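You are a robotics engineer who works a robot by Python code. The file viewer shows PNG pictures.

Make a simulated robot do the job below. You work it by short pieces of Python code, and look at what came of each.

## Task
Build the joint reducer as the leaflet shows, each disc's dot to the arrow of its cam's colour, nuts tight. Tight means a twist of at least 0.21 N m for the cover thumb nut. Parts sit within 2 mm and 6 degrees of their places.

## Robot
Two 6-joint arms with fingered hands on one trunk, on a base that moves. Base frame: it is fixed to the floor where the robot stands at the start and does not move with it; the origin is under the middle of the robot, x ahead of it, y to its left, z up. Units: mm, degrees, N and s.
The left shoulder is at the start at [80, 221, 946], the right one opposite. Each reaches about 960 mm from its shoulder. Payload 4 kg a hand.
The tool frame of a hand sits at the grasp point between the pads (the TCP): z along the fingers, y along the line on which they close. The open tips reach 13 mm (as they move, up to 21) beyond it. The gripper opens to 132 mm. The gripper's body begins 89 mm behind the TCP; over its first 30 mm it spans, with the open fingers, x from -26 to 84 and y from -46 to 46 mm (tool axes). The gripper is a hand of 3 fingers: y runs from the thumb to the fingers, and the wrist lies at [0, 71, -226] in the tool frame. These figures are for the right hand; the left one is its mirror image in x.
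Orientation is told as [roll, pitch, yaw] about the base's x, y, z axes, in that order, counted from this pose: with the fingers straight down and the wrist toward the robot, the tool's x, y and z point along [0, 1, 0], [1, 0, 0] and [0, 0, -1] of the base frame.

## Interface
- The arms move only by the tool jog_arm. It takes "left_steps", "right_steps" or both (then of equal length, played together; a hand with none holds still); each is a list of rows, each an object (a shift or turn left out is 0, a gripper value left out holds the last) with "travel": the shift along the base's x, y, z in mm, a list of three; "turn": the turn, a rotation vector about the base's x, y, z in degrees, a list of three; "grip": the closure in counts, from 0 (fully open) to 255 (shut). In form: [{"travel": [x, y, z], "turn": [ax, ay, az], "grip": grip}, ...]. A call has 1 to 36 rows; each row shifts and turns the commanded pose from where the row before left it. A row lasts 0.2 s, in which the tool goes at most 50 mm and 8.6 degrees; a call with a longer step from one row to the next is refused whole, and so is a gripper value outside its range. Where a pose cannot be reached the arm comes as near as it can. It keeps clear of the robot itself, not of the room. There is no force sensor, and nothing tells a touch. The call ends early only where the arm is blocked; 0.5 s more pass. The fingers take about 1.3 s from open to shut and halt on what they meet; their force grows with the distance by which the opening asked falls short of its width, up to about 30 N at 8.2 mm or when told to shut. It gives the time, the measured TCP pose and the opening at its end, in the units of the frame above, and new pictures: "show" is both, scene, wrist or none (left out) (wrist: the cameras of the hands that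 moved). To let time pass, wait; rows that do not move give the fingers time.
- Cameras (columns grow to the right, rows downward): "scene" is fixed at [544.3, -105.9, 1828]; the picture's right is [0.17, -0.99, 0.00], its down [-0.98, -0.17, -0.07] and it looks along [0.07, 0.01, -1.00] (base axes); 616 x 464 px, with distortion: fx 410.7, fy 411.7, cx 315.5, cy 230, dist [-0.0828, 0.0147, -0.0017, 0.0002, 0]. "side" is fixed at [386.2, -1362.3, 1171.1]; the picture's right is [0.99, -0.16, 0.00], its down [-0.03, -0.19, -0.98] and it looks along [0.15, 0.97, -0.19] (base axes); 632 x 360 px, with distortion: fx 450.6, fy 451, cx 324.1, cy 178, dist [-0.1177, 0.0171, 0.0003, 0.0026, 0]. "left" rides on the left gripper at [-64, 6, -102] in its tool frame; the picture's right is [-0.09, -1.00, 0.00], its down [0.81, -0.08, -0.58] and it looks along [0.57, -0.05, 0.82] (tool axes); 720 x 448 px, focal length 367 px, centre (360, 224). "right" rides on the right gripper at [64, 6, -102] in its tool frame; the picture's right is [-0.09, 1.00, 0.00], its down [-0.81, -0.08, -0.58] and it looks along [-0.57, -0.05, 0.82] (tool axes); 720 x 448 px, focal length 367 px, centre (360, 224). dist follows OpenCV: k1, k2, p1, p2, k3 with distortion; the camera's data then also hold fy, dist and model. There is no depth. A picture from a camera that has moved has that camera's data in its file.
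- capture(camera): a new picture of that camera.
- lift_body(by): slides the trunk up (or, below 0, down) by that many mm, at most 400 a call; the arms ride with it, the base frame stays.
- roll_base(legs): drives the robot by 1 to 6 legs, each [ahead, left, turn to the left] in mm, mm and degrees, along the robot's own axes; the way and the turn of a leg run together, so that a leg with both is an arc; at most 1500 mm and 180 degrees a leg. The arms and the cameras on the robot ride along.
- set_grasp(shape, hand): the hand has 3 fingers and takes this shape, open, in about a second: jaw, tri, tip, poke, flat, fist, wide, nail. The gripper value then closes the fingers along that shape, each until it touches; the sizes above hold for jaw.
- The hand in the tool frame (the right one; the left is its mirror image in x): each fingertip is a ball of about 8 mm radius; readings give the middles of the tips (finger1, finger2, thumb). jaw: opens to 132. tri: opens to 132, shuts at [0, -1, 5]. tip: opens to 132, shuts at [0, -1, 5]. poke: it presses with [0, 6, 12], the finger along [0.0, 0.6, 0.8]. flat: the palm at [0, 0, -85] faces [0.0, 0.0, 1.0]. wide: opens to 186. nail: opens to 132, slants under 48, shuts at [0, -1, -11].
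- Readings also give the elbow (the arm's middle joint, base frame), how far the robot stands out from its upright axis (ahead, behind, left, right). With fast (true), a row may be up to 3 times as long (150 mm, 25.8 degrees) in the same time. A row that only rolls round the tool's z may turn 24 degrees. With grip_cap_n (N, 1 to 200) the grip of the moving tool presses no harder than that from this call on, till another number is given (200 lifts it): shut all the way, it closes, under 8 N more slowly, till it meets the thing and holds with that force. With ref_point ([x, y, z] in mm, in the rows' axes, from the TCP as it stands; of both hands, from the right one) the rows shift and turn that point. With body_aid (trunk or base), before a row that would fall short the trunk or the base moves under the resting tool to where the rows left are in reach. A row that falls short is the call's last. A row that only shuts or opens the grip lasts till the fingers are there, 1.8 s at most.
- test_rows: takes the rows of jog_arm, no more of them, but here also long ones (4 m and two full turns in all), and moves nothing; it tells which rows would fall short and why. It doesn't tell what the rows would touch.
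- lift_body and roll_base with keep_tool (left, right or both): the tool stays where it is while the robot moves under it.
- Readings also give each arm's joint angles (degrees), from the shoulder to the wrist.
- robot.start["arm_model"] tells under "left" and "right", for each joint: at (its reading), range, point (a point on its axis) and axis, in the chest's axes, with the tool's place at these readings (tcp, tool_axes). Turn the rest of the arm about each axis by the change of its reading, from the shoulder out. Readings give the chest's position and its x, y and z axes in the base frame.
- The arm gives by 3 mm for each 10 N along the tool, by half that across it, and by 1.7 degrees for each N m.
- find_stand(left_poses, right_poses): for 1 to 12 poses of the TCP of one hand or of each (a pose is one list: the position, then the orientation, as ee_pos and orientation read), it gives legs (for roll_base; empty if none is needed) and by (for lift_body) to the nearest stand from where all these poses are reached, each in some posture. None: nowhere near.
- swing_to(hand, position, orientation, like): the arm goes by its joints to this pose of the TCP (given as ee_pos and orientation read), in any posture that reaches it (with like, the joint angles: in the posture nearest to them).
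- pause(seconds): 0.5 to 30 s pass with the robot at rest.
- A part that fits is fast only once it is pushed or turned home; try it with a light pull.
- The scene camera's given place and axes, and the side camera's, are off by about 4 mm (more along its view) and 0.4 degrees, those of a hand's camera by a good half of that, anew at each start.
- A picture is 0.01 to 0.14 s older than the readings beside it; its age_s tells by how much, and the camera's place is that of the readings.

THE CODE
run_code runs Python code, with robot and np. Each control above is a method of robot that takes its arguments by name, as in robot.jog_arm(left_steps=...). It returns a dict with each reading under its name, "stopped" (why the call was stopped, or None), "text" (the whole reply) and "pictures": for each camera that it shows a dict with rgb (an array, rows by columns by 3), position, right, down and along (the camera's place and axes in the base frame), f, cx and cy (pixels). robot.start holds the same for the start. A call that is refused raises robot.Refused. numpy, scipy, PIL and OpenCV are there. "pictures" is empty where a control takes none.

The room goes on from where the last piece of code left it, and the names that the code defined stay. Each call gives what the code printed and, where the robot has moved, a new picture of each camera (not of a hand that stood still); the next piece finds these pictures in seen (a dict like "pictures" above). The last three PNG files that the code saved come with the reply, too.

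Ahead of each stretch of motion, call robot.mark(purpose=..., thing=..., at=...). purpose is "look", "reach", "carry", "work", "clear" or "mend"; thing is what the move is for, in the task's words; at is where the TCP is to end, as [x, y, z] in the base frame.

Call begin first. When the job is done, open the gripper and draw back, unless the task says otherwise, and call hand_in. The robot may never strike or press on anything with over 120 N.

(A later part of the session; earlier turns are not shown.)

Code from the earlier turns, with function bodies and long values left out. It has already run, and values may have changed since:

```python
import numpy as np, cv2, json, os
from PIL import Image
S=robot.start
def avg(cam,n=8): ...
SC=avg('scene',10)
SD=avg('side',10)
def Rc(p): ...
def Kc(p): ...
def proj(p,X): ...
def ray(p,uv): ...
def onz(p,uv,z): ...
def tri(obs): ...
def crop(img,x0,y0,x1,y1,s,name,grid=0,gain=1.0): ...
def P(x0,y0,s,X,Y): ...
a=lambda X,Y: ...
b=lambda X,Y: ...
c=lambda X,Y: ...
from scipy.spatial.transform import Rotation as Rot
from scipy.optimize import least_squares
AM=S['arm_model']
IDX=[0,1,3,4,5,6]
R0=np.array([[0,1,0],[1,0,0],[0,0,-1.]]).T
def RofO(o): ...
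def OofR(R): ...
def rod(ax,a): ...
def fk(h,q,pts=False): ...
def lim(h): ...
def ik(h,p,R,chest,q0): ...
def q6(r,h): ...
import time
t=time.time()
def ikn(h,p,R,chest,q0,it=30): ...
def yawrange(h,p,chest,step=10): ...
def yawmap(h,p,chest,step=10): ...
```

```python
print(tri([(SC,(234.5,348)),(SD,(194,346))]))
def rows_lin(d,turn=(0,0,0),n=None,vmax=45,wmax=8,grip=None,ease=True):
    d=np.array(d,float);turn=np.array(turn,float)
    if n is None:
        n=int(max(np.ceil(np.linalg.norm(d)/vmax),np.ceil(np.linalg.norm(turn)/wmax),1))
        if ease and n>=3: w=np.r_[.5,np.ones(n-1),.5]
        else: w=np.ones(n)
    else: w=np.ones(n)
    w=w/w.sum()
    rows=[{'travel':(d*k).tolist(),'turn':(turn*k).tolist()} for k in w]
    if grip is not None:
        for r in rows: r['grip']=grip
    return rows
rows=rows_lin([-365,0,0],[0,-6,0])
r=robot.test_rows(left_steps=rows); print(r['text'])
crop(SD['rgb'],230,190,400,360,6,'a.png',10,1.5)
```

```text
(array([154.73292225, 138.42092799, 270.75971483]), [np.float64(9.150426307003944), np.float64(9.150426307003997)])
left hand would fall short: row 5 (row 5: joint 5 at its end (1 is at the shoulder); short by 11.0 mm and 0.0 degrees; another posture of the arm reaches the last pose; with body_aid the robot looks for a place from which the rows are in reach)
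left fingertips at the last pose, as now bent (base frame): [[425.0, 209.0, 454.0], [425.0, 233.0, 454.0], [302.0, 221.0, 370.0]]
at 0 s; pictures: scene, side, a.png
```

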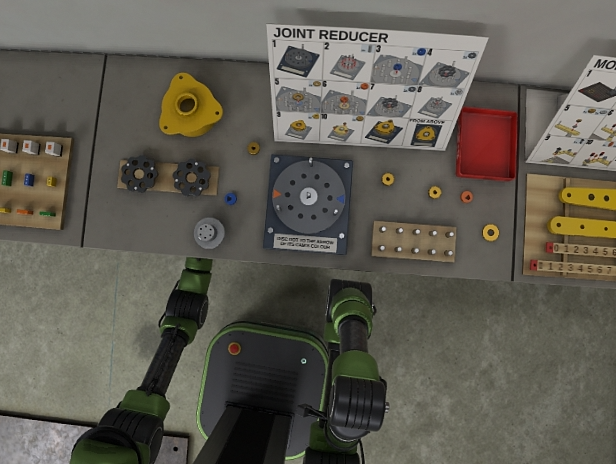

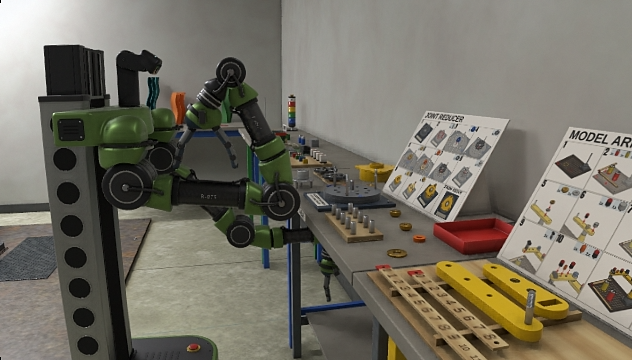

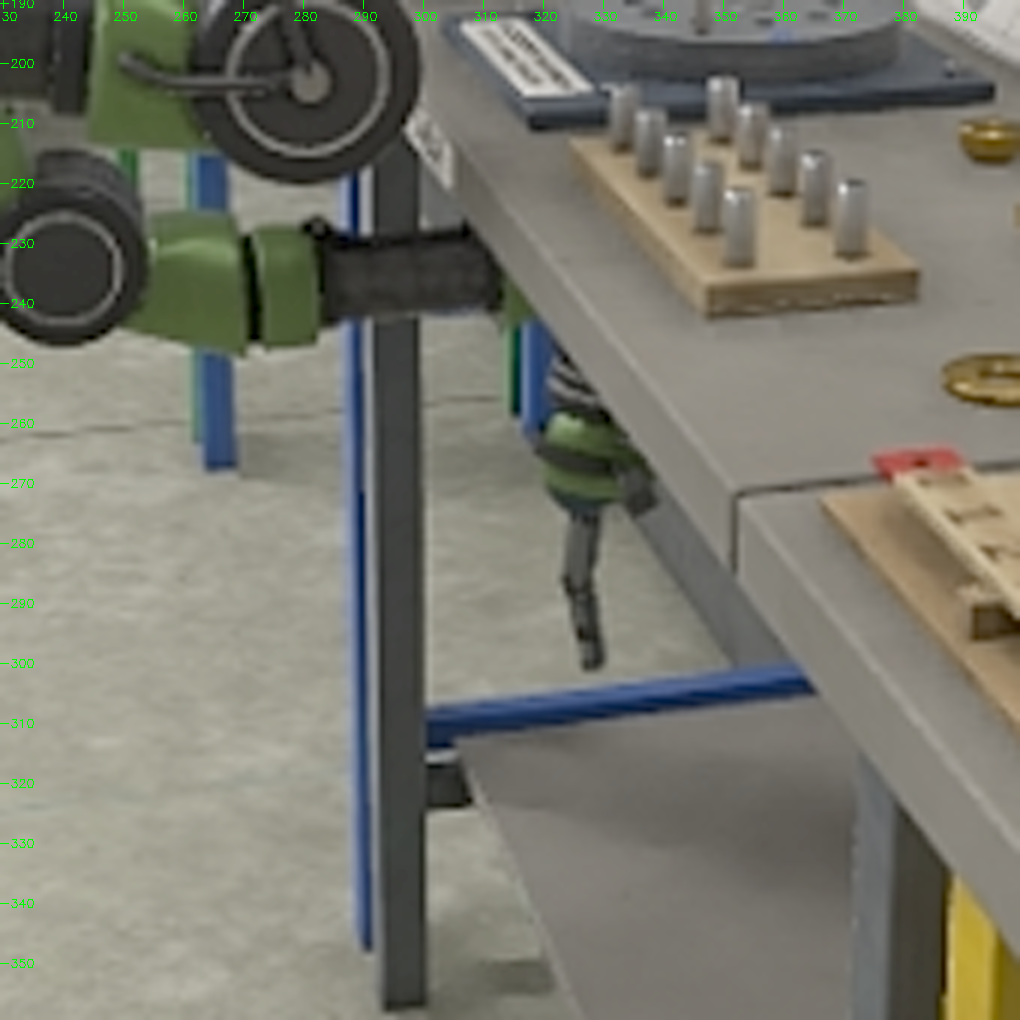

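```python
d=np.array([-355,0,30.]);tu=np.array([0,-24,0.])
for k in np.linspace(0,1,6):
    q,e,mg=ikn('left',np.array(S['left_ee_pos'])+k*d,RofO([0,-28.7-24*k,0]),[2,0,946.7],q6(S,'left'))
    print(q.round(),round(e,2),round(mg),(fk('left',q,True)[2][4]+[2,0,946.7]).round(),(fk('left',q,True)[2][2]+[2,0,946.7]).round())
rows=rows_lin(d,tu)
r=robot.test_rows(left_steps=rows); print(r['text'])
```

```text
[  -0.   37.   54.    0. -103.    0.] 0.0 12 [681. 221. 647.] [338. 221. 673.]
[  -0.   21.   82.    0. -109.    0.] 0.0 6 [591. 221. 648.] [249. 221. 611.]
[  -0.    7.  101.    0. -109.    0.] 0.0 6 [501. 221. 648.] [164. 221. 580.]
[  -0.   -6.  115.    0. -106.    0.] 0.0 9 [412. 221. 646.] [ 76. 221. 570.]
[ -0. -20. 127.  -0. -99.   0.] 0.0 16 [323. 221. 643.] [-15. 221. 582.]
[ -0. -36. 135.  -0. -87.   0.] 0.0 12 [236. 221. 638.] [-108.  221.  620.]
every row is in reach
left fingertips at the last pose, as now bent (base frame): [[421.0, 209.0, 503.0], [421.0, 233.0, 503.0], [329.0, 221.0, 385.0]]
at 0 s; pictures: scene, side
```

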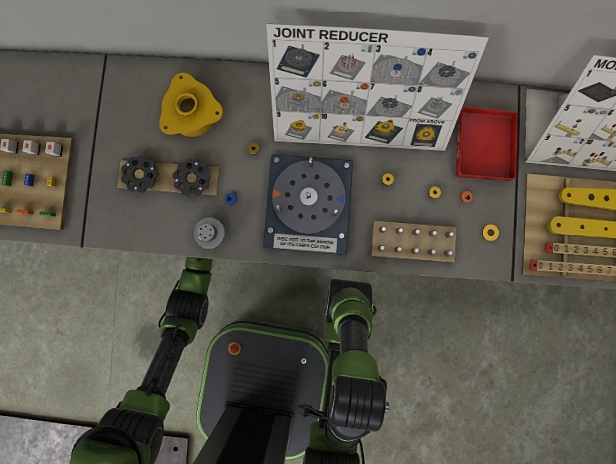

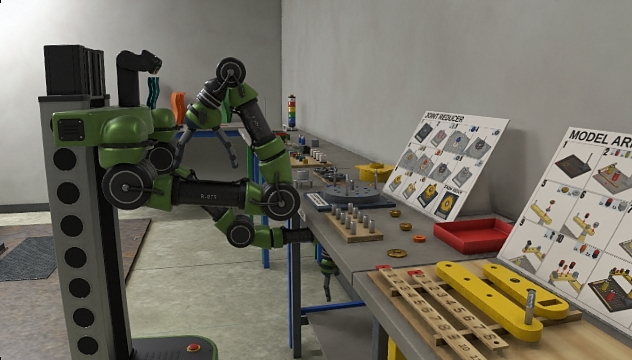

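```python
robot.mark(purpose='clear',thing='left hand from under the bench',at=[372,221,445])
r=robot.jog_arm(left_steps=rows); print(r['text'])
```

```text
time_s: 2.6
left_ee_pos: [372.9, 221.1, 447.5]
left_orientation: [0.3, -52.4, -0.2]
left_opening: 131.9
left_shape: jaw
left_fingertips: [[-12.3, 74.8, 5.0], [11.7, 73.8, 4.3], [1.1, -74.6, 4.0]]
left_joint angles: [0.0, -35.5, 0.0, 135.6, -0.2, -87.6, -0.1]
left_elbow: [-107.6, 221.4, 615.6]
right_ee_pos: [268.8, -208.9, 987.1]
right_orientation: [-0.1, 0.1, 0.1]
right_opening: 132.0
right_shape: jaw
right_fingertips: [[11.5, 74.2, 4.9], [-11.8, 74.3, 5.0], [0.1, -74.8, 4.3]]
right_joint angles: [-2.7, 75.3, 0.0, 130.3, -1.9, 114.4, 1.3]
right_elbow: [452.0, -203.0, 888.9]
left joints allow a turn about the tool's z of: [160.0, -20.0]
trunk travel left (down, up): [-199.0, 641.0]
robot x, y, heading: [0.8, 0.3, 0.0]
stands out: [523.0, 290.0, 293.0, 296.0]
chest position: [2.5, -0.3, 945.9]
chest axes: [[1.0, 0.0, -0.0015], [0.0, 1.0, -0.0001], [0.0015, 0.0001, 1.0]]
at 3 s; pictures: scene, left, side
```

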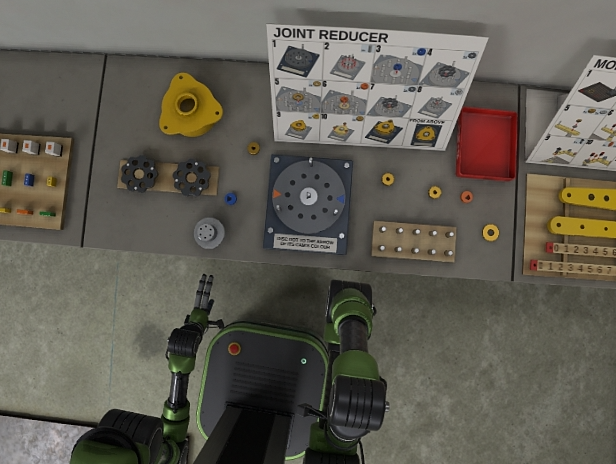

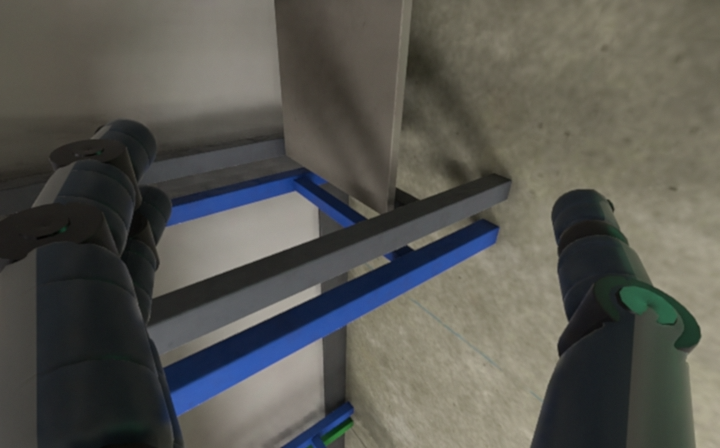

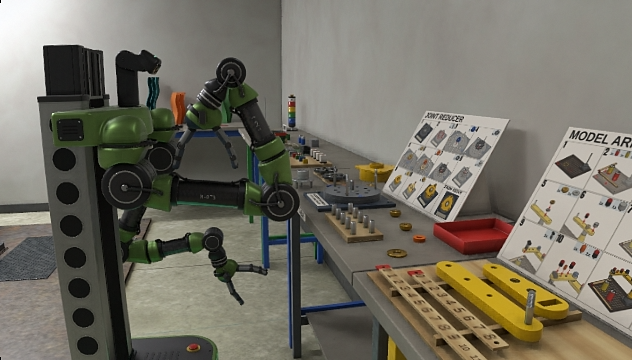

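```python
robot.mark(purpose='reach',thing='ring pins',at=[590,-440,1100])
r=robot.lift_body(by=400)
print(r['stopped'],r['left_ee_pos'],r['right_ee_pos'],r['chest position'])
q,e,mg=ikn('right',[450,-440,935],RofO([0,0,135]),r['chest position'],[10,10,90,-25,-80,-140],60); print(q.round(),e,mg)
def q7(q): return [q[0],q[1],0,q[2],q[3],q[4],q[5]]
try:
    r=robot.swing_to(hand='right',position=[450,-440,935],orientation=[0,0,135],like=[float(x) for x in q7(q)])
    print(r['text'])
except robot.Refused as ex: print('refused',ex)
```

```text
None [373.4, 221.4, 846.9] [269.0, -209.0, 1386.7] [2.2, -0.3, 1347.2]
[  28.    5.  123.  -11.  -90. -167.] 0.0008745274251941495 5.345400844416105
time_s: 15.1
left_ee_pos: [373.4, 221.5, 847.0]
left_orientation: [0.3, -52.4, -0.3]
left_opening: 131.9
left_shape: jaw
left_fingertips: [[-12.3, 74.8, 5.0], [11.7, 73.8, 4.3], [1.1, -74.6, 4.0]]
left_joint angles: [-0.1, -35.5, 0.0, 135.6, -0.2, -87.7, 0.0]
left_elbow: [-107.1, 224.8, 1018.6]
right_ee_pos: [449.2, -441.1, 934.3]
right_orientation: [0.0, 0.1, 135.0]
right_opening: 132.0
right_shape: jaw
right_fingertips: [[11.5, 74.2, 4.9], [-11.8, 74.3, 5.0], [0.1, -74.8, 4.3]]
right_joint angles: [27.9, 4.9, 0.0, 123.9, -10.9, -89.9, -166.7]
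right_elbow: [140.2, -253.4, 973.1]
trunk travel left (down, up): [-599.0, 241.0]
robot x, y, heading: [0.8, 0.3, 0.0]
stands out: [517.0, 290.0, 292.0, 507.0]
chest position: [2.2, 0.3, 1346.6]
chest axes: [[1.0, 0.0, -0.0009], [0.0, 1.0, 0.0004], [0.0009, -0.0004, 1.0]]
at 15 s; pictures: scene, right, left, side
```

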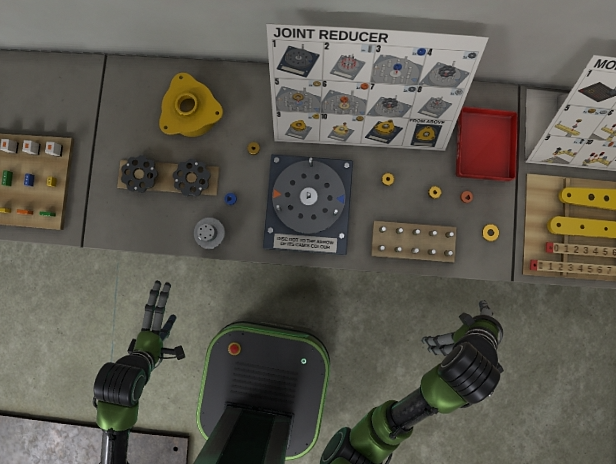

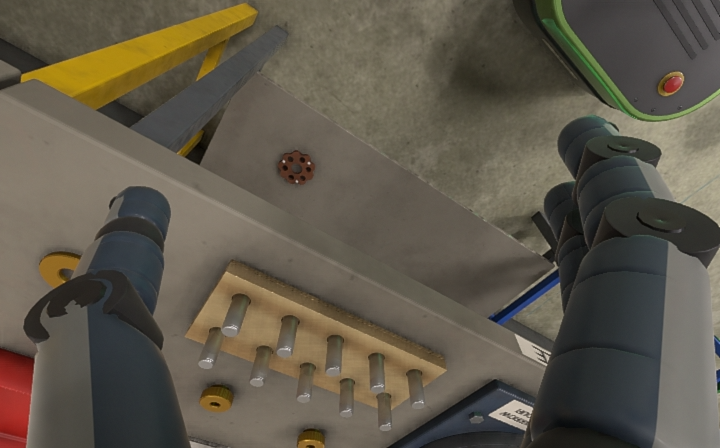

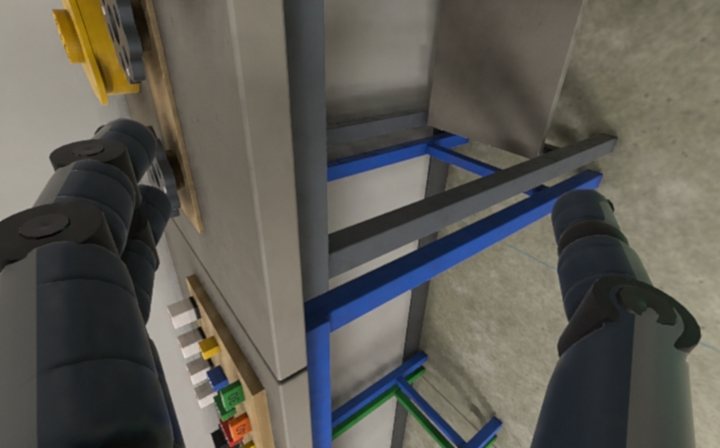

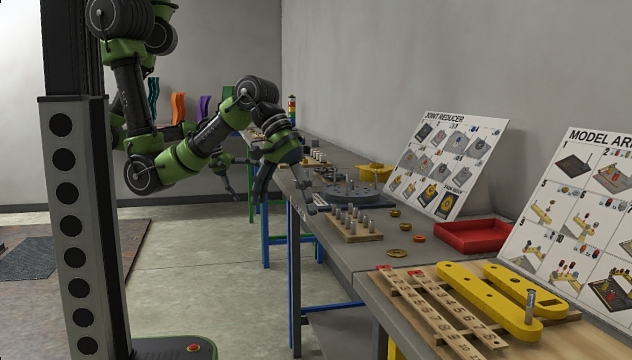

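```python
V={}
def snap(h,name=None,n=3):
    rs=[robot.capture(camera=h) for _ in range(n)]
    p=dict(rs[-1]['pictures'][h]); p['rgb']=np.clip(np.mean([x['pictures'][h]['rgb'].astype(float) for x in rs],0)+.5,0,255).astype(np.uint8)
    p['rd']={k:v for k,v in rs[-1].items() if k not in('pictures','text')}; p['hand']=h
    if name: V[name]=p
    return p
p=snap('right','r0'); pl=snap('left','l0')
print(p['rd'].keys())
def camrel(p,rd,h):
    R=RofO(rd[h+'_orientation']);t=np.array(rd[h+'_ee_pos'])
    return (R.T@(p['position']-t)).round(2),(Rc(p)@R).round(4)
print(camrel(p,r,'right'));print(camrel(S['pictures']['right'],S,'right'));print(camrel(pl,r,'left'));print(camrel(S['pictures']['left'],S,'left'))
crop(p['rgb'],170,250,460,448,5,'a.png',20)
crop(pl['rgb'],40,0,240,240,5,'b.png',20,1.3)
```

```text
dict_keys(['stopped', 'taken'])
(array([  63.14,    5.12, -102.21]), array([[-9.300e-02,  9.957e-01, -9.000e-04],
       [-8.145e-01, -7.670e-02, -5.751e-01],
       [-5.726e-01, -5.270e-02,  8.181e-01]]))
(array([ 63.42,   5.64, -99.82]), array([[-9.460e-02,  9.955e-01, -9.000e-04],
       [-8.162e-01, -7.800e-02, -5.725e-01],
       [-5.700e-01, -5.350e-02,  8.199e-01]]))
(array([ -64.07,    5.48, -102.21]), array([[-9.490e-02, -9.955e-01,  4.000e-04],
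       [ 8.140e-01, -7.780e-02, -5.755e-01],
       [ 5.730e-01, -5.430e-02,  8.177e-01]]))
(array([ -63.5 ,    5.31, -102.78]), array([[-0.0931, -0.9956, -0.0019],
       [ 0.8152, -0.0751, -0.5743],
       [ 0.5717, -0.055 ,  0.8187]]))
at 15 s; pictures: a.png, b.png
```

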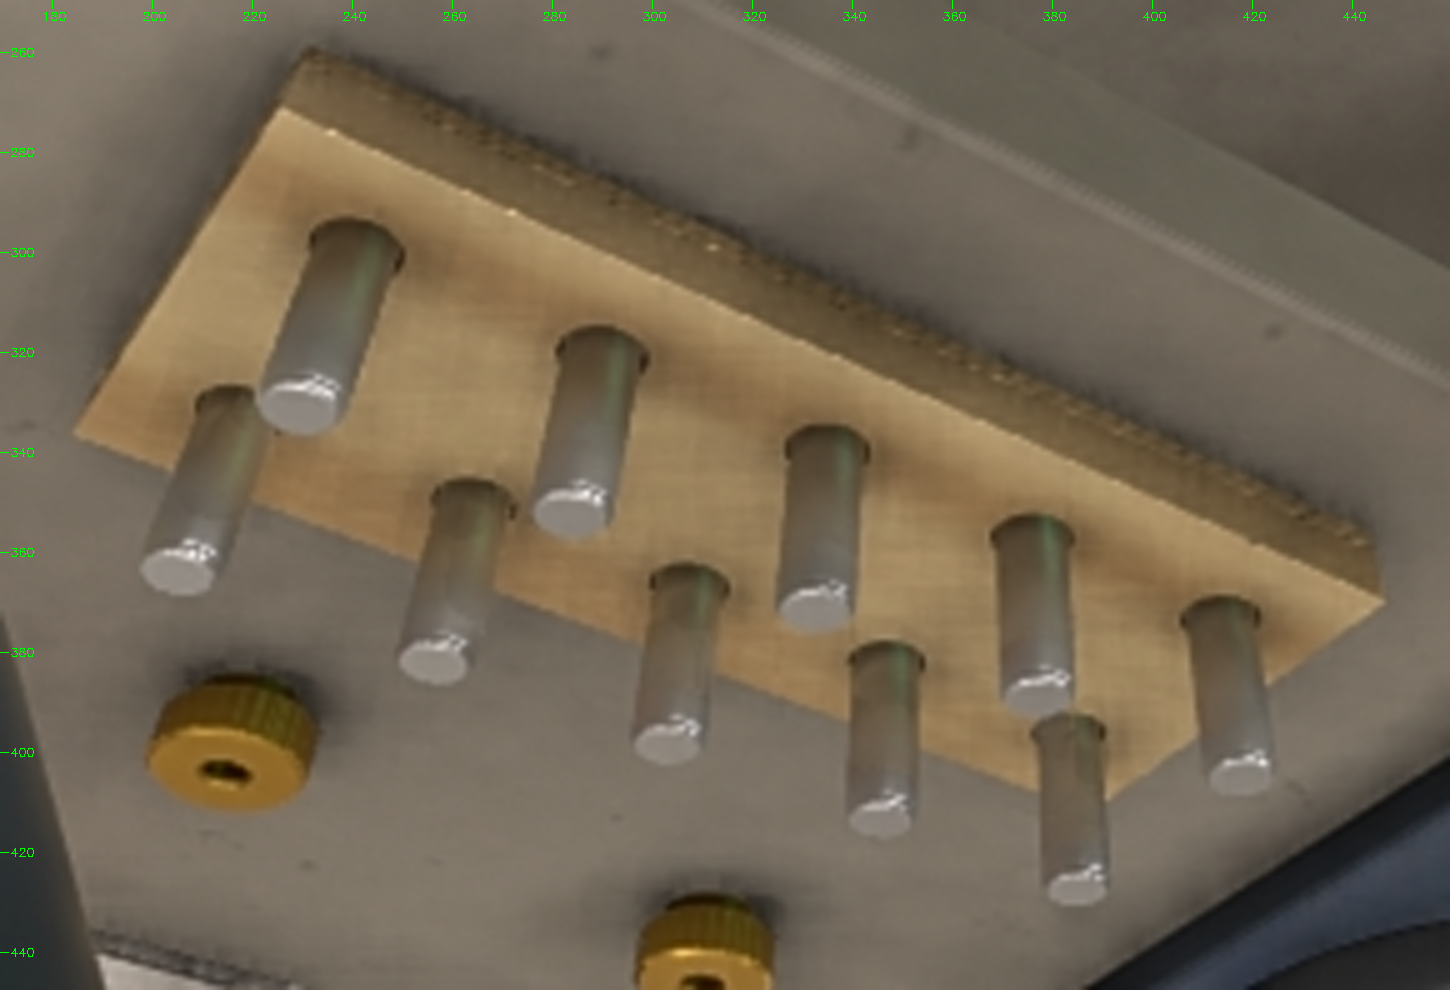

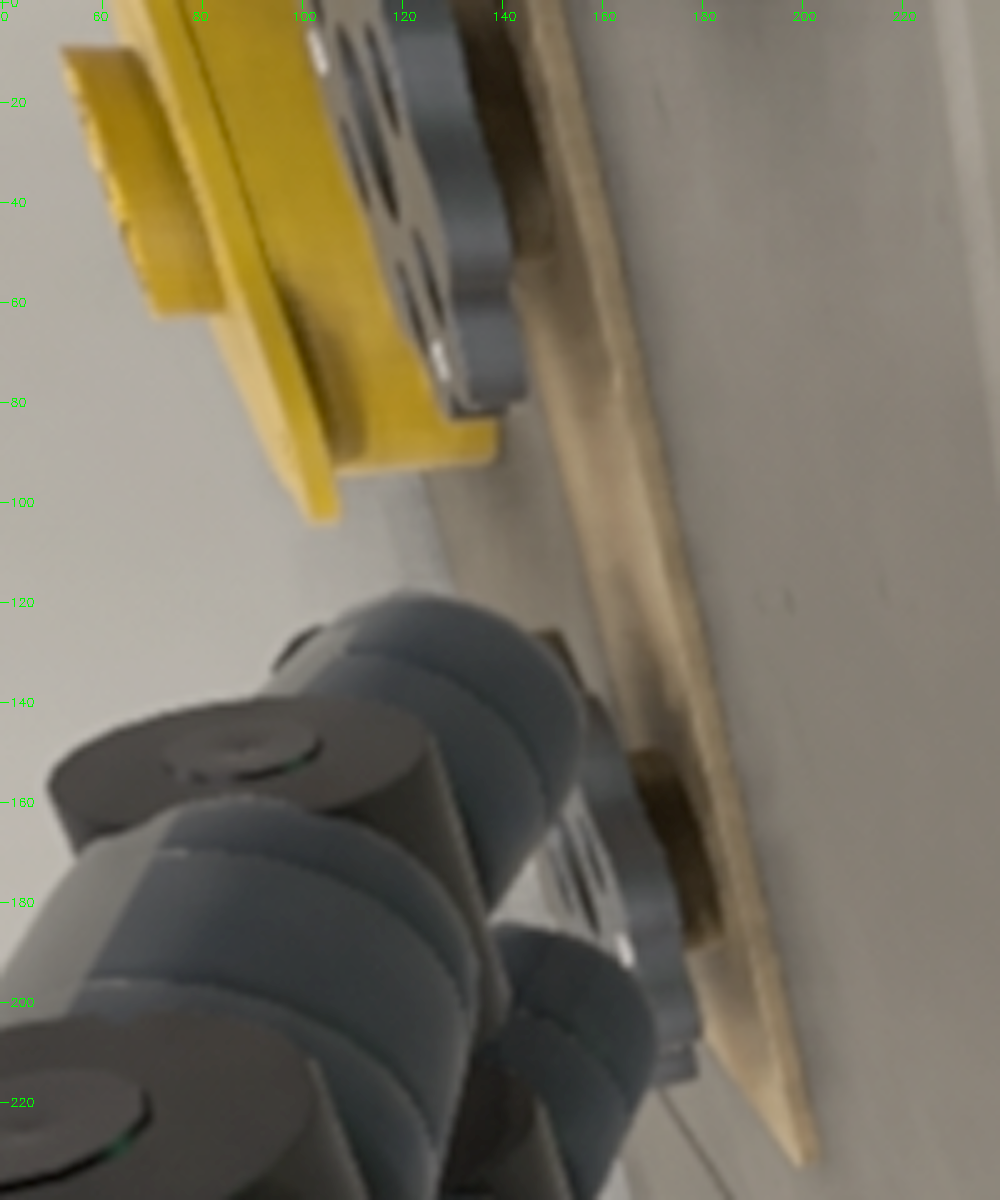

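```python
V['r0']['rd']=r; V['l0']['rd']=r
r=robot.lift_body(by=165); print(r['stopped'])
LAST=r
def snap(h,name=None,n=3):
    rs=[robot.capture(camera=h) for _ in range(n)]
    p=dict(rs[-1]['pictures'][h]); p['rgb']=np.clip(np.mean([x['pictures'][h]['rgb'].astype(float) for x in rs],0)+.5,0,255).astype(np.uint8)
    p['rd']={k:v for k,v in LAST.items() if k not in('pictures','text')}; p['hand']=h
    if name: V[name]=p
    return p
snap('right','r1');snap('left','l1')
r=robot.roll_base(legs=[[140,0,0]]); LAST=r; print(r['text'])
snap('right','r2');snap('left','l2')
Image.fromarray(V['r1']['rgb']).save('a.png');Image.fromarray(V['l1']['rgb']).save('b.png')
```

```text
None
time_s: 19.4
left_ee_pos: [513.6, 220.4, 1011.4]
left_orientation: [0.3, -52.2, -0.3]
left_opening: 131.9
left_shape: jaw
left_fingertips: [[-12.3, 74.8, 5.0], [11.7, 73.8, 4.3], [1.1, -74.6, 4.0]]
left_joint angles: [0.0, -35.4, 0.0, 135.8, -0.2, -88.0, 0.0]
left_elbow: [31.1, 221.2, 1183.3]
right_ee_pos: [588.2, -441.7, 1099.3]
right_orientation: [0.2, 0.0, 134.7]
right_opening: 132.0
right_shape: jaw
right_fingertips: [[11.5, 74.2, 4.9], [-11.8, 74.3, 5.0], [0.1, -74.8, 4.3]]
right_joint angles: [27.8, 5.1, 0.0, 124.0, -11.0, -90.3, -166.7]
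right_elbow: [280.8, -254.4, 1139.4]
trunk travel left (down, up): [-762.0, 78.0]
robot x, y, heading: [142.0, 3.6, -0.3]
stands out: [520.0, 290.0, 292.0, 507.0]
chest position: [140.7, -0.6, 1509.9]
chest axes: [[1.0, -0.0026, -0.0026], [0.0026, 1.0, 0.0004], [0.0026, -0.0004, 1.0]]
at 19 s; pictures: scene, right, left, side, a.png, b.png
```

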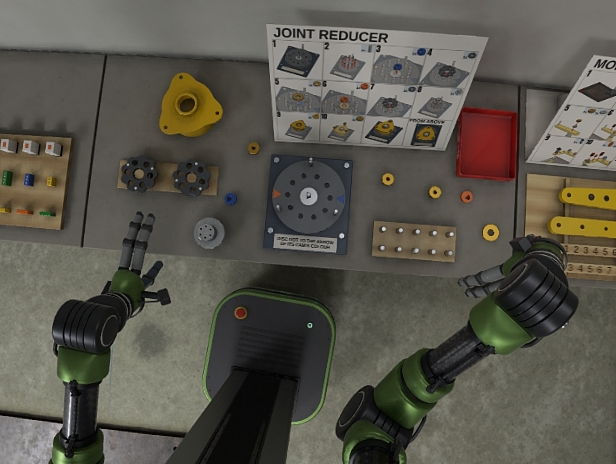

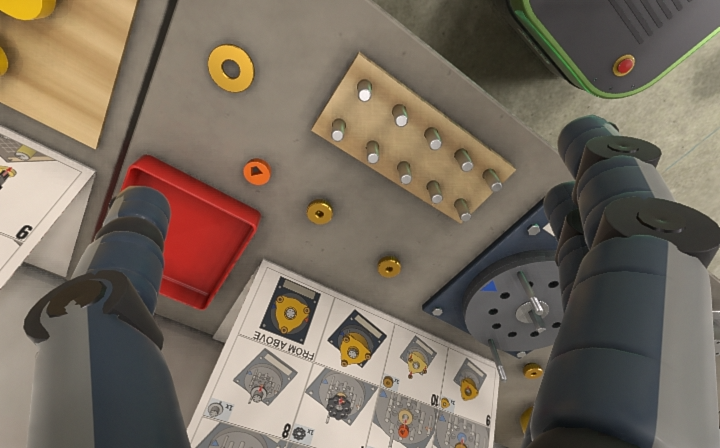

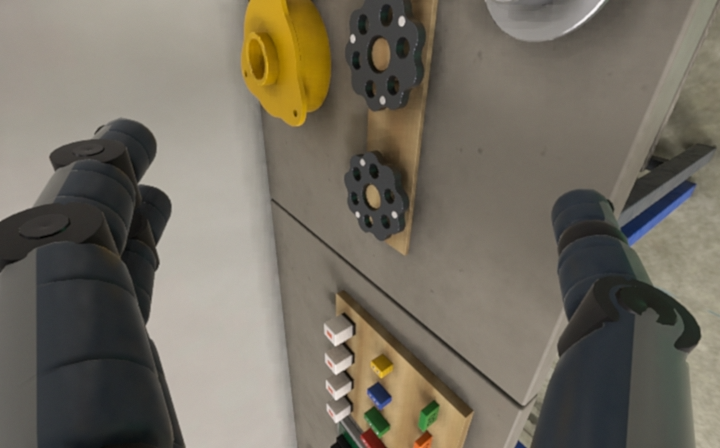

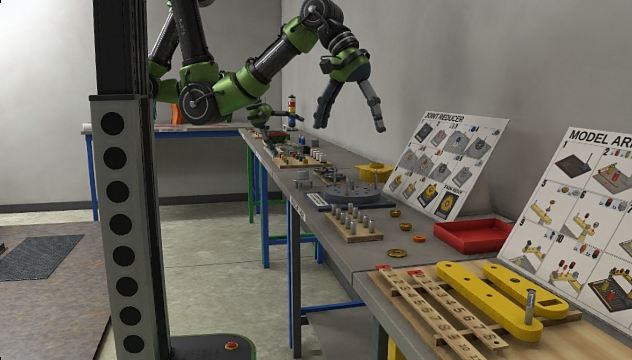

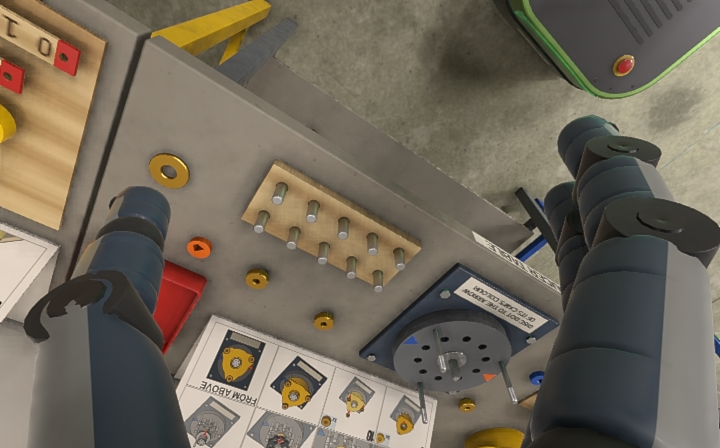

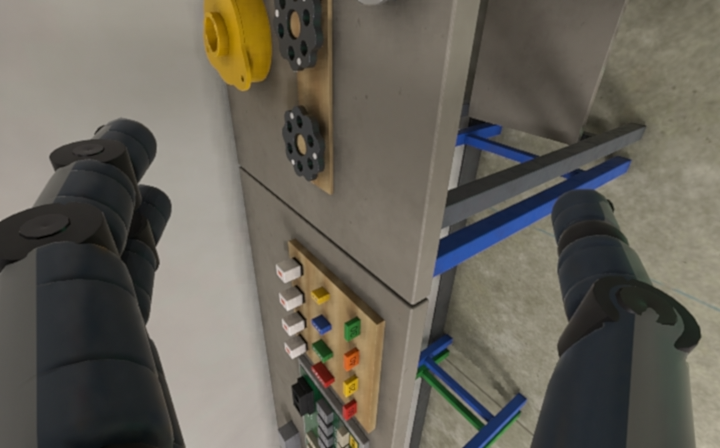

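```python
crop(V['r2']['rgb'],290,40,530,240,6,'a.png',20)
crop(V['r1']['rgb'],230,150,430,300,7,'b.png',20)
im=np.ascontiguousarray(V['r2']['rgb'][::-1,::-1]); crop(im,210,0,540,200,4,'c.png')
```

```text
at 19 s; pictures: a.png, b.png, c.png
```

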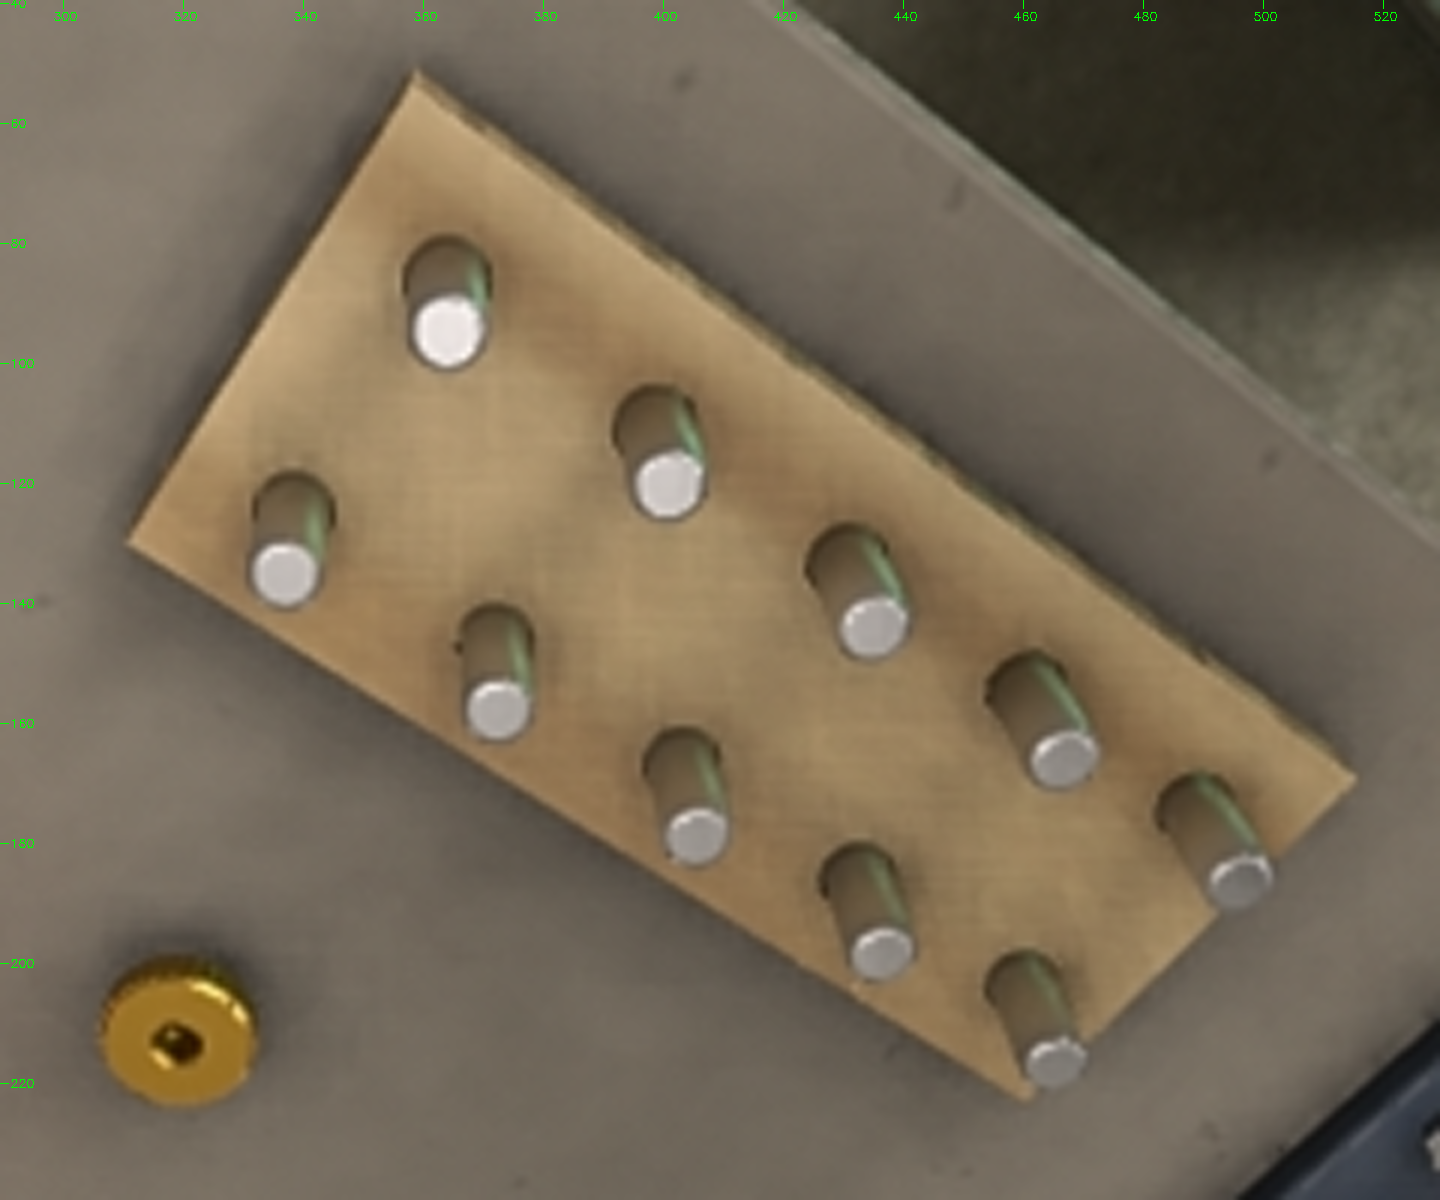

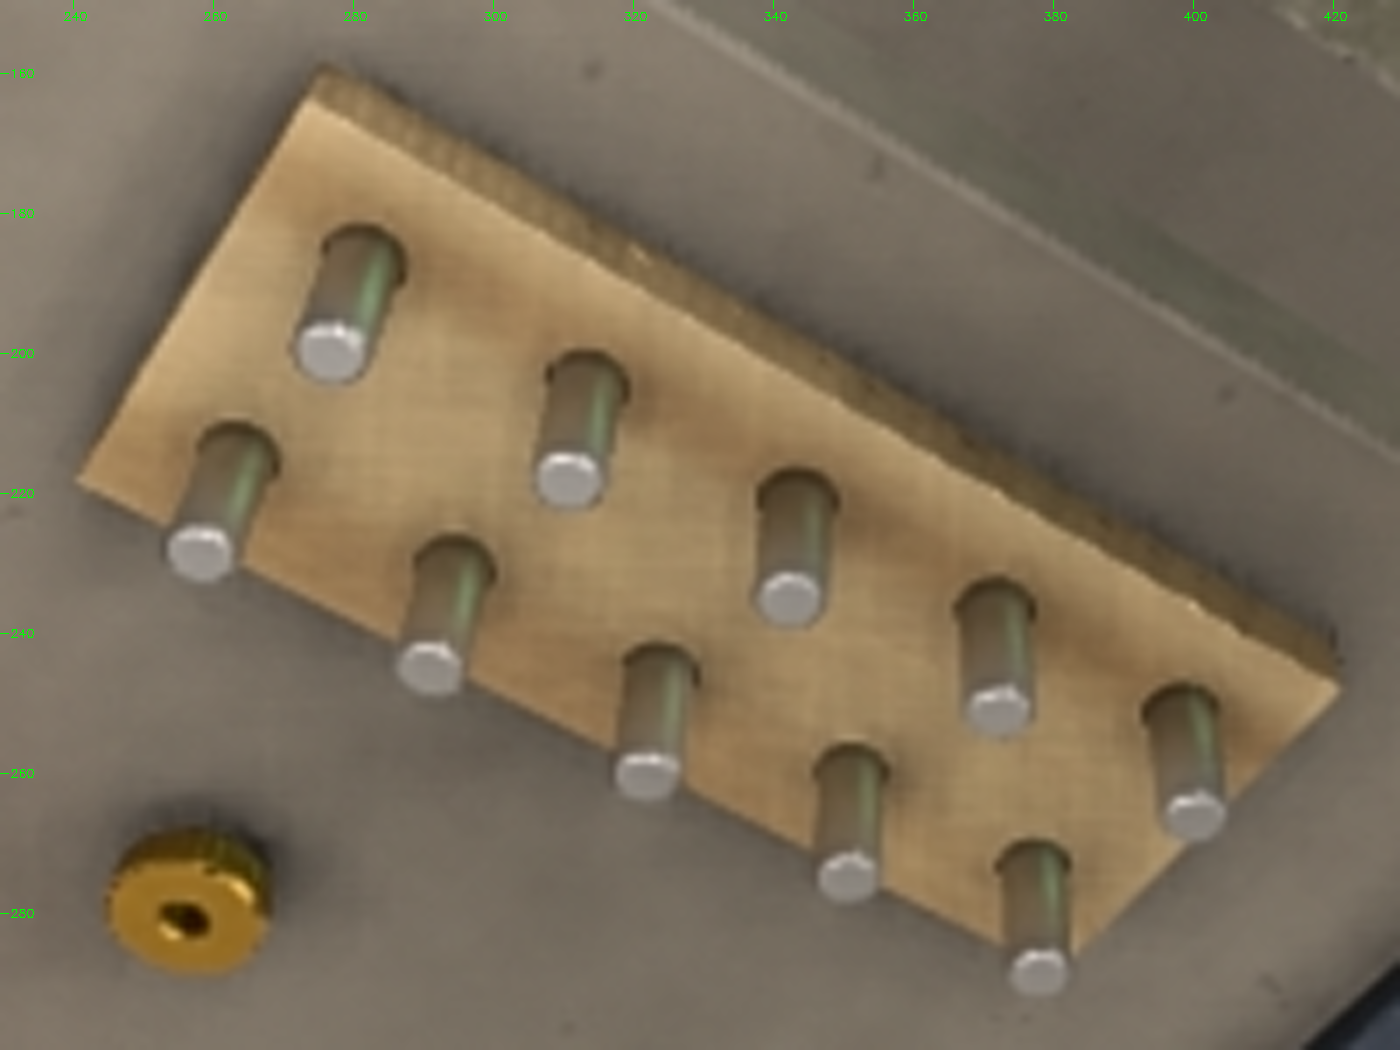

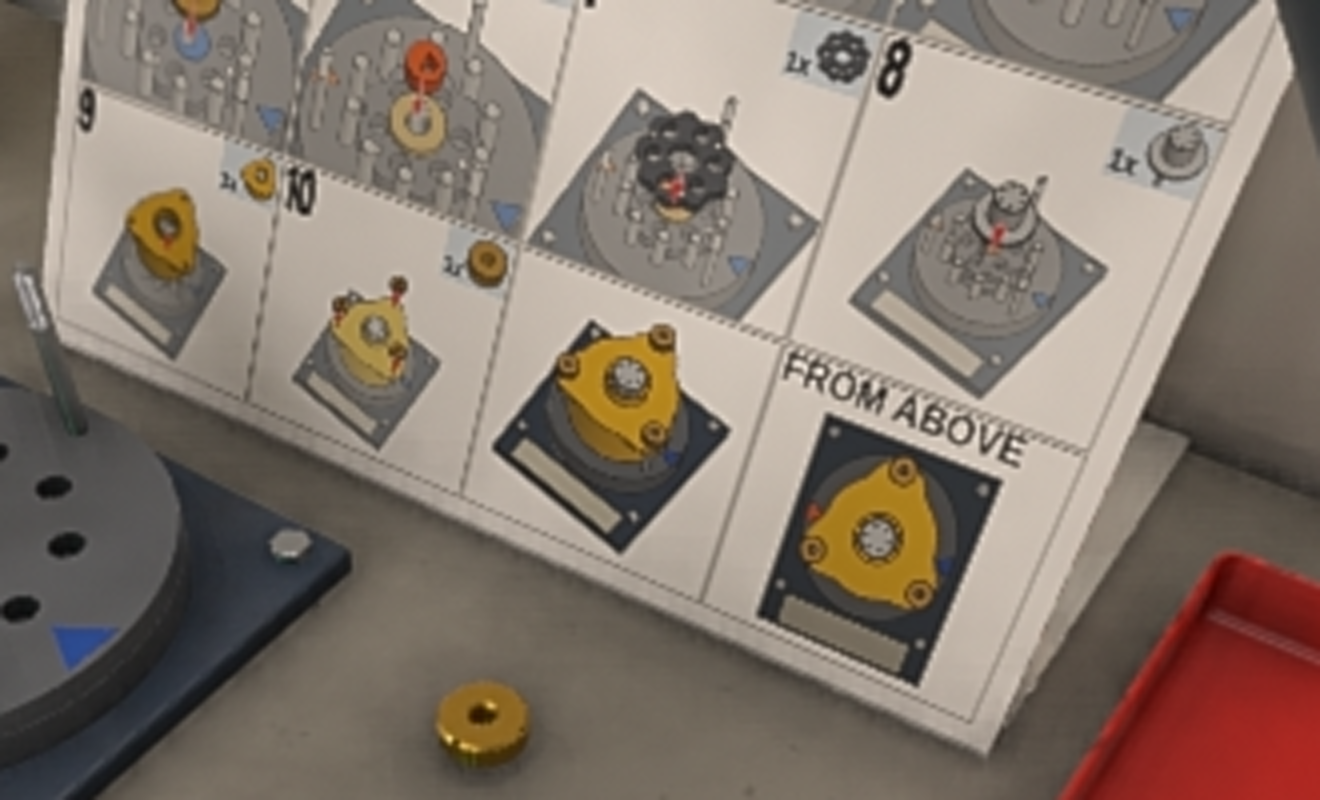

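```python
OBS={}  # name -> list of (view,uv)
def add(view,x0,y0,s,d):
    for k,(X,Y) in d.items(): OBS.setdefault(k,{})[view]=P(x0,y0,s,X,Y)
names=['n0','n1','n2','n3','n4','f0','f1','f2','f3','f4']
add('r0',170,250,5,dict(zip(names,[(300,409),(572,514),(815,609),(1036,696),(1240,776),(178,573),(434,663),(667,744),(880,819),(1077,888)])))
add('r0',170,250,5,{'c0':(282,107),'c1':(74,432),'c2':(1386,602),'nutB':(226,770),'spot':(601,50)})
add('r1',230,150,7,dict(zip(names,[(331,353),(569,482),(790,600),(999,711),(1195,817),(200,554),(430,668),(647,775),(848,878),(1039,972)])))
add('r1',230,150,7,{'c0':(311,97),'c1':(75,481),'c2':(1341,689),'nutB':(184,919),'spot':(592,69)})
add('r2',290,40,6,dict(zip(names,[(448,331),(669,485),(873,628),(1064,759),(1240,882),(284,574),(498,711),(696,836),(882,953),(1055,1062)])))
add('r2',290,40,6,{'c0':(416,72),'c1':(124,541),'c2':(1358,779),'nutB':(177,1044),'spot':(684,80)})
W={}
for k,o in OBS.items():
    X,e=tri([(V[v],uv) for v,uv in o.items()]); W[k]=X; print(k,X.round(1),np.round(e,1))
print([np.linalg.norm(W[names[i]]-W[names[i+1]]).round(2) for i in (0,1,2,3,5,6,7,8)],[np.linalg.norm(W[names[i]]-W[names[i+5]]).round(2) for i in range(5)])
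for v in ('r0','r1','r2'): print(camrel(V[v],V[v]['rd'],'right')[0])
```

```text
n0 [ 607.5 -421.9  878.6] [0.9 1.4 0.6]
n1 [ 603.9 -381.7  878.3] [0.9 1.4 0.5]
n2 [ 600.3 -341.8  878.2] [1.  1.5 0.5]
n3 [ 596.3 -301.9  878.4] [1.2 1.6 0.4]
n4 [ 592.6 -261.7  878.5] [1.1 1.6 0.5]
f0 [ 651.4 -417.9  878.6] [0.9 1.3 0.6]
f1 [ 647.9 -377.8  878.4] [1.  1.5 0.6]
f2 [ 644.1 -337.8  878.2] [1.1 1.7 0.6]
f3 [ 640.3 -297.8  878.4] [1.1 1.5 0.4]
f4 [ 636.4 -257.8  878.4] [1.  1.5 0.5]
c0 [ 587.9 -443.8  851.9] [0.8 1.4 0.7]
c1 [ 673.9 -435.9  849.6] [0.7 1.2 0.5]
c2 [ 570.8 -243.4  850.7] [1.  1.4 0.4]
nutB [ 749.  -371.   850.1] [1.  1.3 0.5]
spot [ 564.9 -410.4  835.8] [1.  1.2 0.4]
[np.float64(40.33), np.float64(40.11), np.float64(40.05), np.float64(40.36), np.float64(40.26), np.float64(40.23), np.float64(40.13), np.float64(40.17)] [np.float64(44.14), np.float64(44.14), np.float64(44.01), np.float64(44.26), np.float64(44.0)]
[  63.14    5.12 -102.21]
[  64.84    5.97 -103.31]
[  62.82    4.98 -101.68]
at 19 s; pictures: none, as the robot has not moved
```

```python
CMD={h:[np.array(LAST[h+'_ee_pos'],float),RofO(LAST[h+'_orientation'])] for h in('left','right')}
CMD['right']=[np.array([589.,-441.3,1099.]),RofO([0.05,0.03,134.85])]
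LOG=[]
def path_rows(h,wps,vmax=45,wmax=8,ease=True):
    """wps: list of (pos,R or None,grip or None[,vmax])"""
    p,R=CMD[h]; rows=[]
    for i,w in enumerate(wps):
        p2=np.array(w[0],float); R2=R if w[1] is None else w[1]; g=w[2] if len(w)>2 else None; vm=w[3] if len(w)>3 else vmax
        d=p2-p; tu=np.degrees(Rot.from_matrix(R2@R.T).as_rotvec())
        need=max(np.linalg.norm(d)/vm,np.linalg.norm(tu)/wmax)
        if need<1e-6:
            rw={'travel':[0,0,0]}
            if g is not None: rw['grip']=int(g)
            rows.append(rw); continue
        a=.5 if(ease and i==0 and need>2) else 0; b=.5 if(ease and i==len(wps)-1 and need>2) else 0
        n=max(int(np.ceil(need-a-b-1e-9)),1); ww=np.r_[[a] if a else [],np.ones(n),[b] if b else []]; ww/=ww.sum()
        for k in ww:
            rw={'travel':(d*k).tolist(),'turn':(tu*k).tolist()}
            if g is not None: rw['grip']=int(g)
            rows.append(rw)
        p,R=p2,R2
    return rows,p,R
def check(h,wps,step=15):
    p,R=CMD[h]; q=q6(LAST,h); ch=LAST['chest position']; worst=99; emax=0
    for w in wps:
        p2=np.array(w[0],float); R2=R if w[1] is None else w[1]; rv=Rot.from_matrix(R2@R.T).as_rotvec()
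        n=int(max(np.linalg.norm(p2-p)/step,np.degrees(np.linalg.norm(rv))/5,1))
        for k in np.linspace(0,1,n+1)[1:]:
            q,e,mg=ikn(h,p+k*(p2-p),Rot.from_rotvec(rv*k).as_matrix()@R,ch,q); worst=min(worst,mg); emax=max(emax,e)
        p,R=p2,R2
    return round(worst,1),round(emax,1),q.round()
def report(h,r):
    dp=np.array(r[h+'_ee_pos'])-CMD[h][0]; dr=np.degrees(Rot.from_matrix(RofO(r[h+'_orientation'])@CMD[h][1].T).as_rotvec())
    print(h,'t',r['time_s'],'stopped',r['stopped'],'pos',r[h+'_ee_pos'],'ori',r[h+'_orientation'],'d',dp.round(1),dr.round(2),'open',r[h+'_opening'],'tips',r[h+'_fingertips'])
def go(h,wps,cap=None,force=False,**kw):
    global LAST
    c=check(h,wps)
    if (c[0]<1 or c[1]>1) and not force: raise RuntimeError(f'path limit {c}')
    rows,p,R=path_rows(h,wps,**kw); assert len(rows)<=36,len(rows)
    a={h+'_steps':rows}
    if cap is not None: a['grip_cap_n']=cap
    r=robot.jog_arm(**a); LAST=r; CMD[h]=[p,R]
    LOG.append((h,p.copy(),R.copy(),{k:v for k,v in r.items() if k not in('pictures','text')}))
    report(h,r)
    if r['stopped']: print(r['text'])
    return r
def Y(y): return RofO([0,0,y])
_snap=snap
def snap(h,name=None,n=3):
    p=_snap(h,name,n); p['cmd']=(CMD[h][0].copy(),CMD[h][1].copy()); return p
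ch=LAST['chest position']
print('yaw 230 ... -190;  index 5=180, 14=90, 23=0, 32=-90')
for k in ('n0','n4','f0','f4'): print(k,yawmap('right',W[k]+[0,0,-3],ch),yawmap('right',W[k]+[0,0,90],ch))
for th in np.arange(-84.4,270,36): print(round(th),yawmap('right',[681+49*np.cos(np.radians(th)),-74+49*np.sin(np.radians(th)),900],ch),yawmap('right',[681+49*np.cos(np.radians(th)),-74+49*np.sin(np.radians(th)),965],ch))
robot.mark(purpose='reach',thing='ring pin 1',at=[607.5,-422,876])
r=go('right',[([607.5,-424,925],Y(120),208)])
p=snap('right','r3')
```

```text
yaw 230 ... -190;  index 5=180, 14=90, 23=0, 32=-90
n0 .........############...........########### .........#########................#########
n4 .......###########............###########.. .......#########................#########..
f0 .........#############........############# .........#########...............##########
f4 .......###########............###########.. .......#########................#########..
-84 .....############...........############... .....##########...............##########...
-48 .....#############.........#############... .....##########..............##########....
-12 .....##################################.... .....##########..............##########....
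24 ....###################################.... ....###########.............###########....
60 ....##############......###############.... ....###########.............###########....
96 ....############..........############..... ....##########..............##########.....
132 ....############...........###########..... ....##########...............#########.....
168 ....###########............############.... ....##########...............##########....
204 ....############............###########.... .....#########................#########....
240 .....###########............###########.... .....#########................#########....
right t 21.8 stopped None pos [605.4, -423.1, 927.9] ori [0.0, -0.1, 120.3] d [-2.1  0.9  2.9] [0.09 0.05 0.3 ] open 23.2 tips [[13.0, 20.2, 4.9], [-12.5, 19.9, 4.9], [-0.1, -19.7, 3.8]]
at 22 s; pictures: scene, right, side
```

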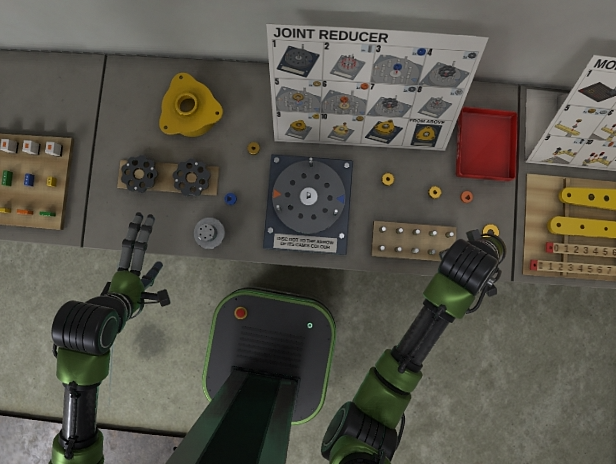

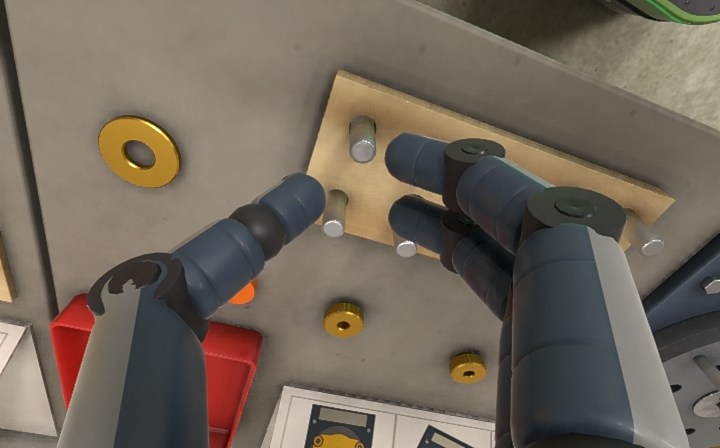

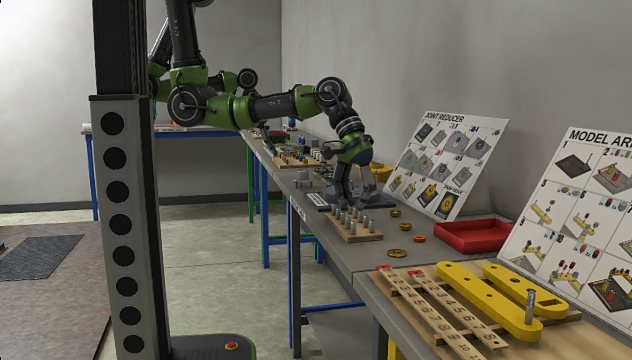

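```python
def toolcam(h):
    s=1 if h=='right' else -1
    rel=[camrel(v,v['rd'],h) for v in V.values() if v['hand']==h]
    t=np.mean([a for a,b in rel],0); M=np.mean([b for a,b in rel],0); U,_,Vt=np.linalg.svd(M); M=U@Vt
    return dict(position=t,right=M[0],down=M[1],along=M[2],f=366.6,cx=360.,cy=224.)
TC=toolcam('right'); print(TC)
def onx(c,uv,x):
    r=ray(c,uv); o=np.array(c['position']); return o+r*((x-o[0])/r[:,0])[:,None]
im=V['r3']['rgb']
crop(im,80,90,380,340,5,'a.png',20,1.3); crop(im,340,90,640,340,5,'b.png',20,1.3)
sd=avg('side',4); crop(sd['rgb'],310,110,400,240,9,'c.png',10,1.5)
print(proj(TC,np.array(LAST['right_fingertips'])).round(1))
print(LAST['text'])
```

```text
{'position': array([  64.05  ,    5.2175, -102.1225]), 'right': array([-9.25884766e-02,  9.95704349e-01, -4.72568609e-04]), 'down': array([-0.81390601, -0.07595681, -0.57601004]), 'along': array([-0.57357159, -0.05294727,  0.81744248]), 'f': 366.6, 'cx': 360.0, 'cy': 224.0}
[[421.9 156.9]
 [420.8 222.7]
 [304.4 203.7]]
time_s: 21.8
left_ee_pos: [512.4, 219.2, 1012.4]
left_orientation: [0.4, -52.5, -0.5]
left_opening: 131.9
left_shape: jaw
left_fingertips: [[-12.3, 74.8, 5.0], [11.7, 73.8, 4.3], [1.1, -74.6, 4.0]]
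left_joint angles: [0.0, -35.4, 0.0, 135.8, -0.2, -88.0, 0.0]
left_elbow: [31.1, 221.2, 1183.3]
right_ee_pos: [605.4, -423.1, 927.9]
right_orientation: [0.0, -0.1, 120.3]
right_opening: 23.2
right_shape: jaw
right_fingertips: [[13.0, 20.2, 4.9], [-12.5, 19.9, 4.9], [-0.1, -19.7, 3.8]]
right_joint angles: [21.8, -0.4, 0.0, 99.9, -25.1, -68.0, -139.3]
right_elbow: [250.8, -232.7, 1134.7]
right joints allow a turn about the tool's z of: [80.0, -20.0]
trunk travel left (down, up): [-762.0, 78.0]
robot x, y, heading: [141.8, 3.6, -0.3]
stands out: [510.0, 290.0, 292.0, 482.0]
chest position: [139.0, -1.1, 1508.9]
chest axes: [[1.0, -0.0026, -0.0009], [0.0026, 1.0, 0.0003], [0.0009, -0.0003, 1.0]]
at 22 s; pictures: a.png, b.png, c.png
```

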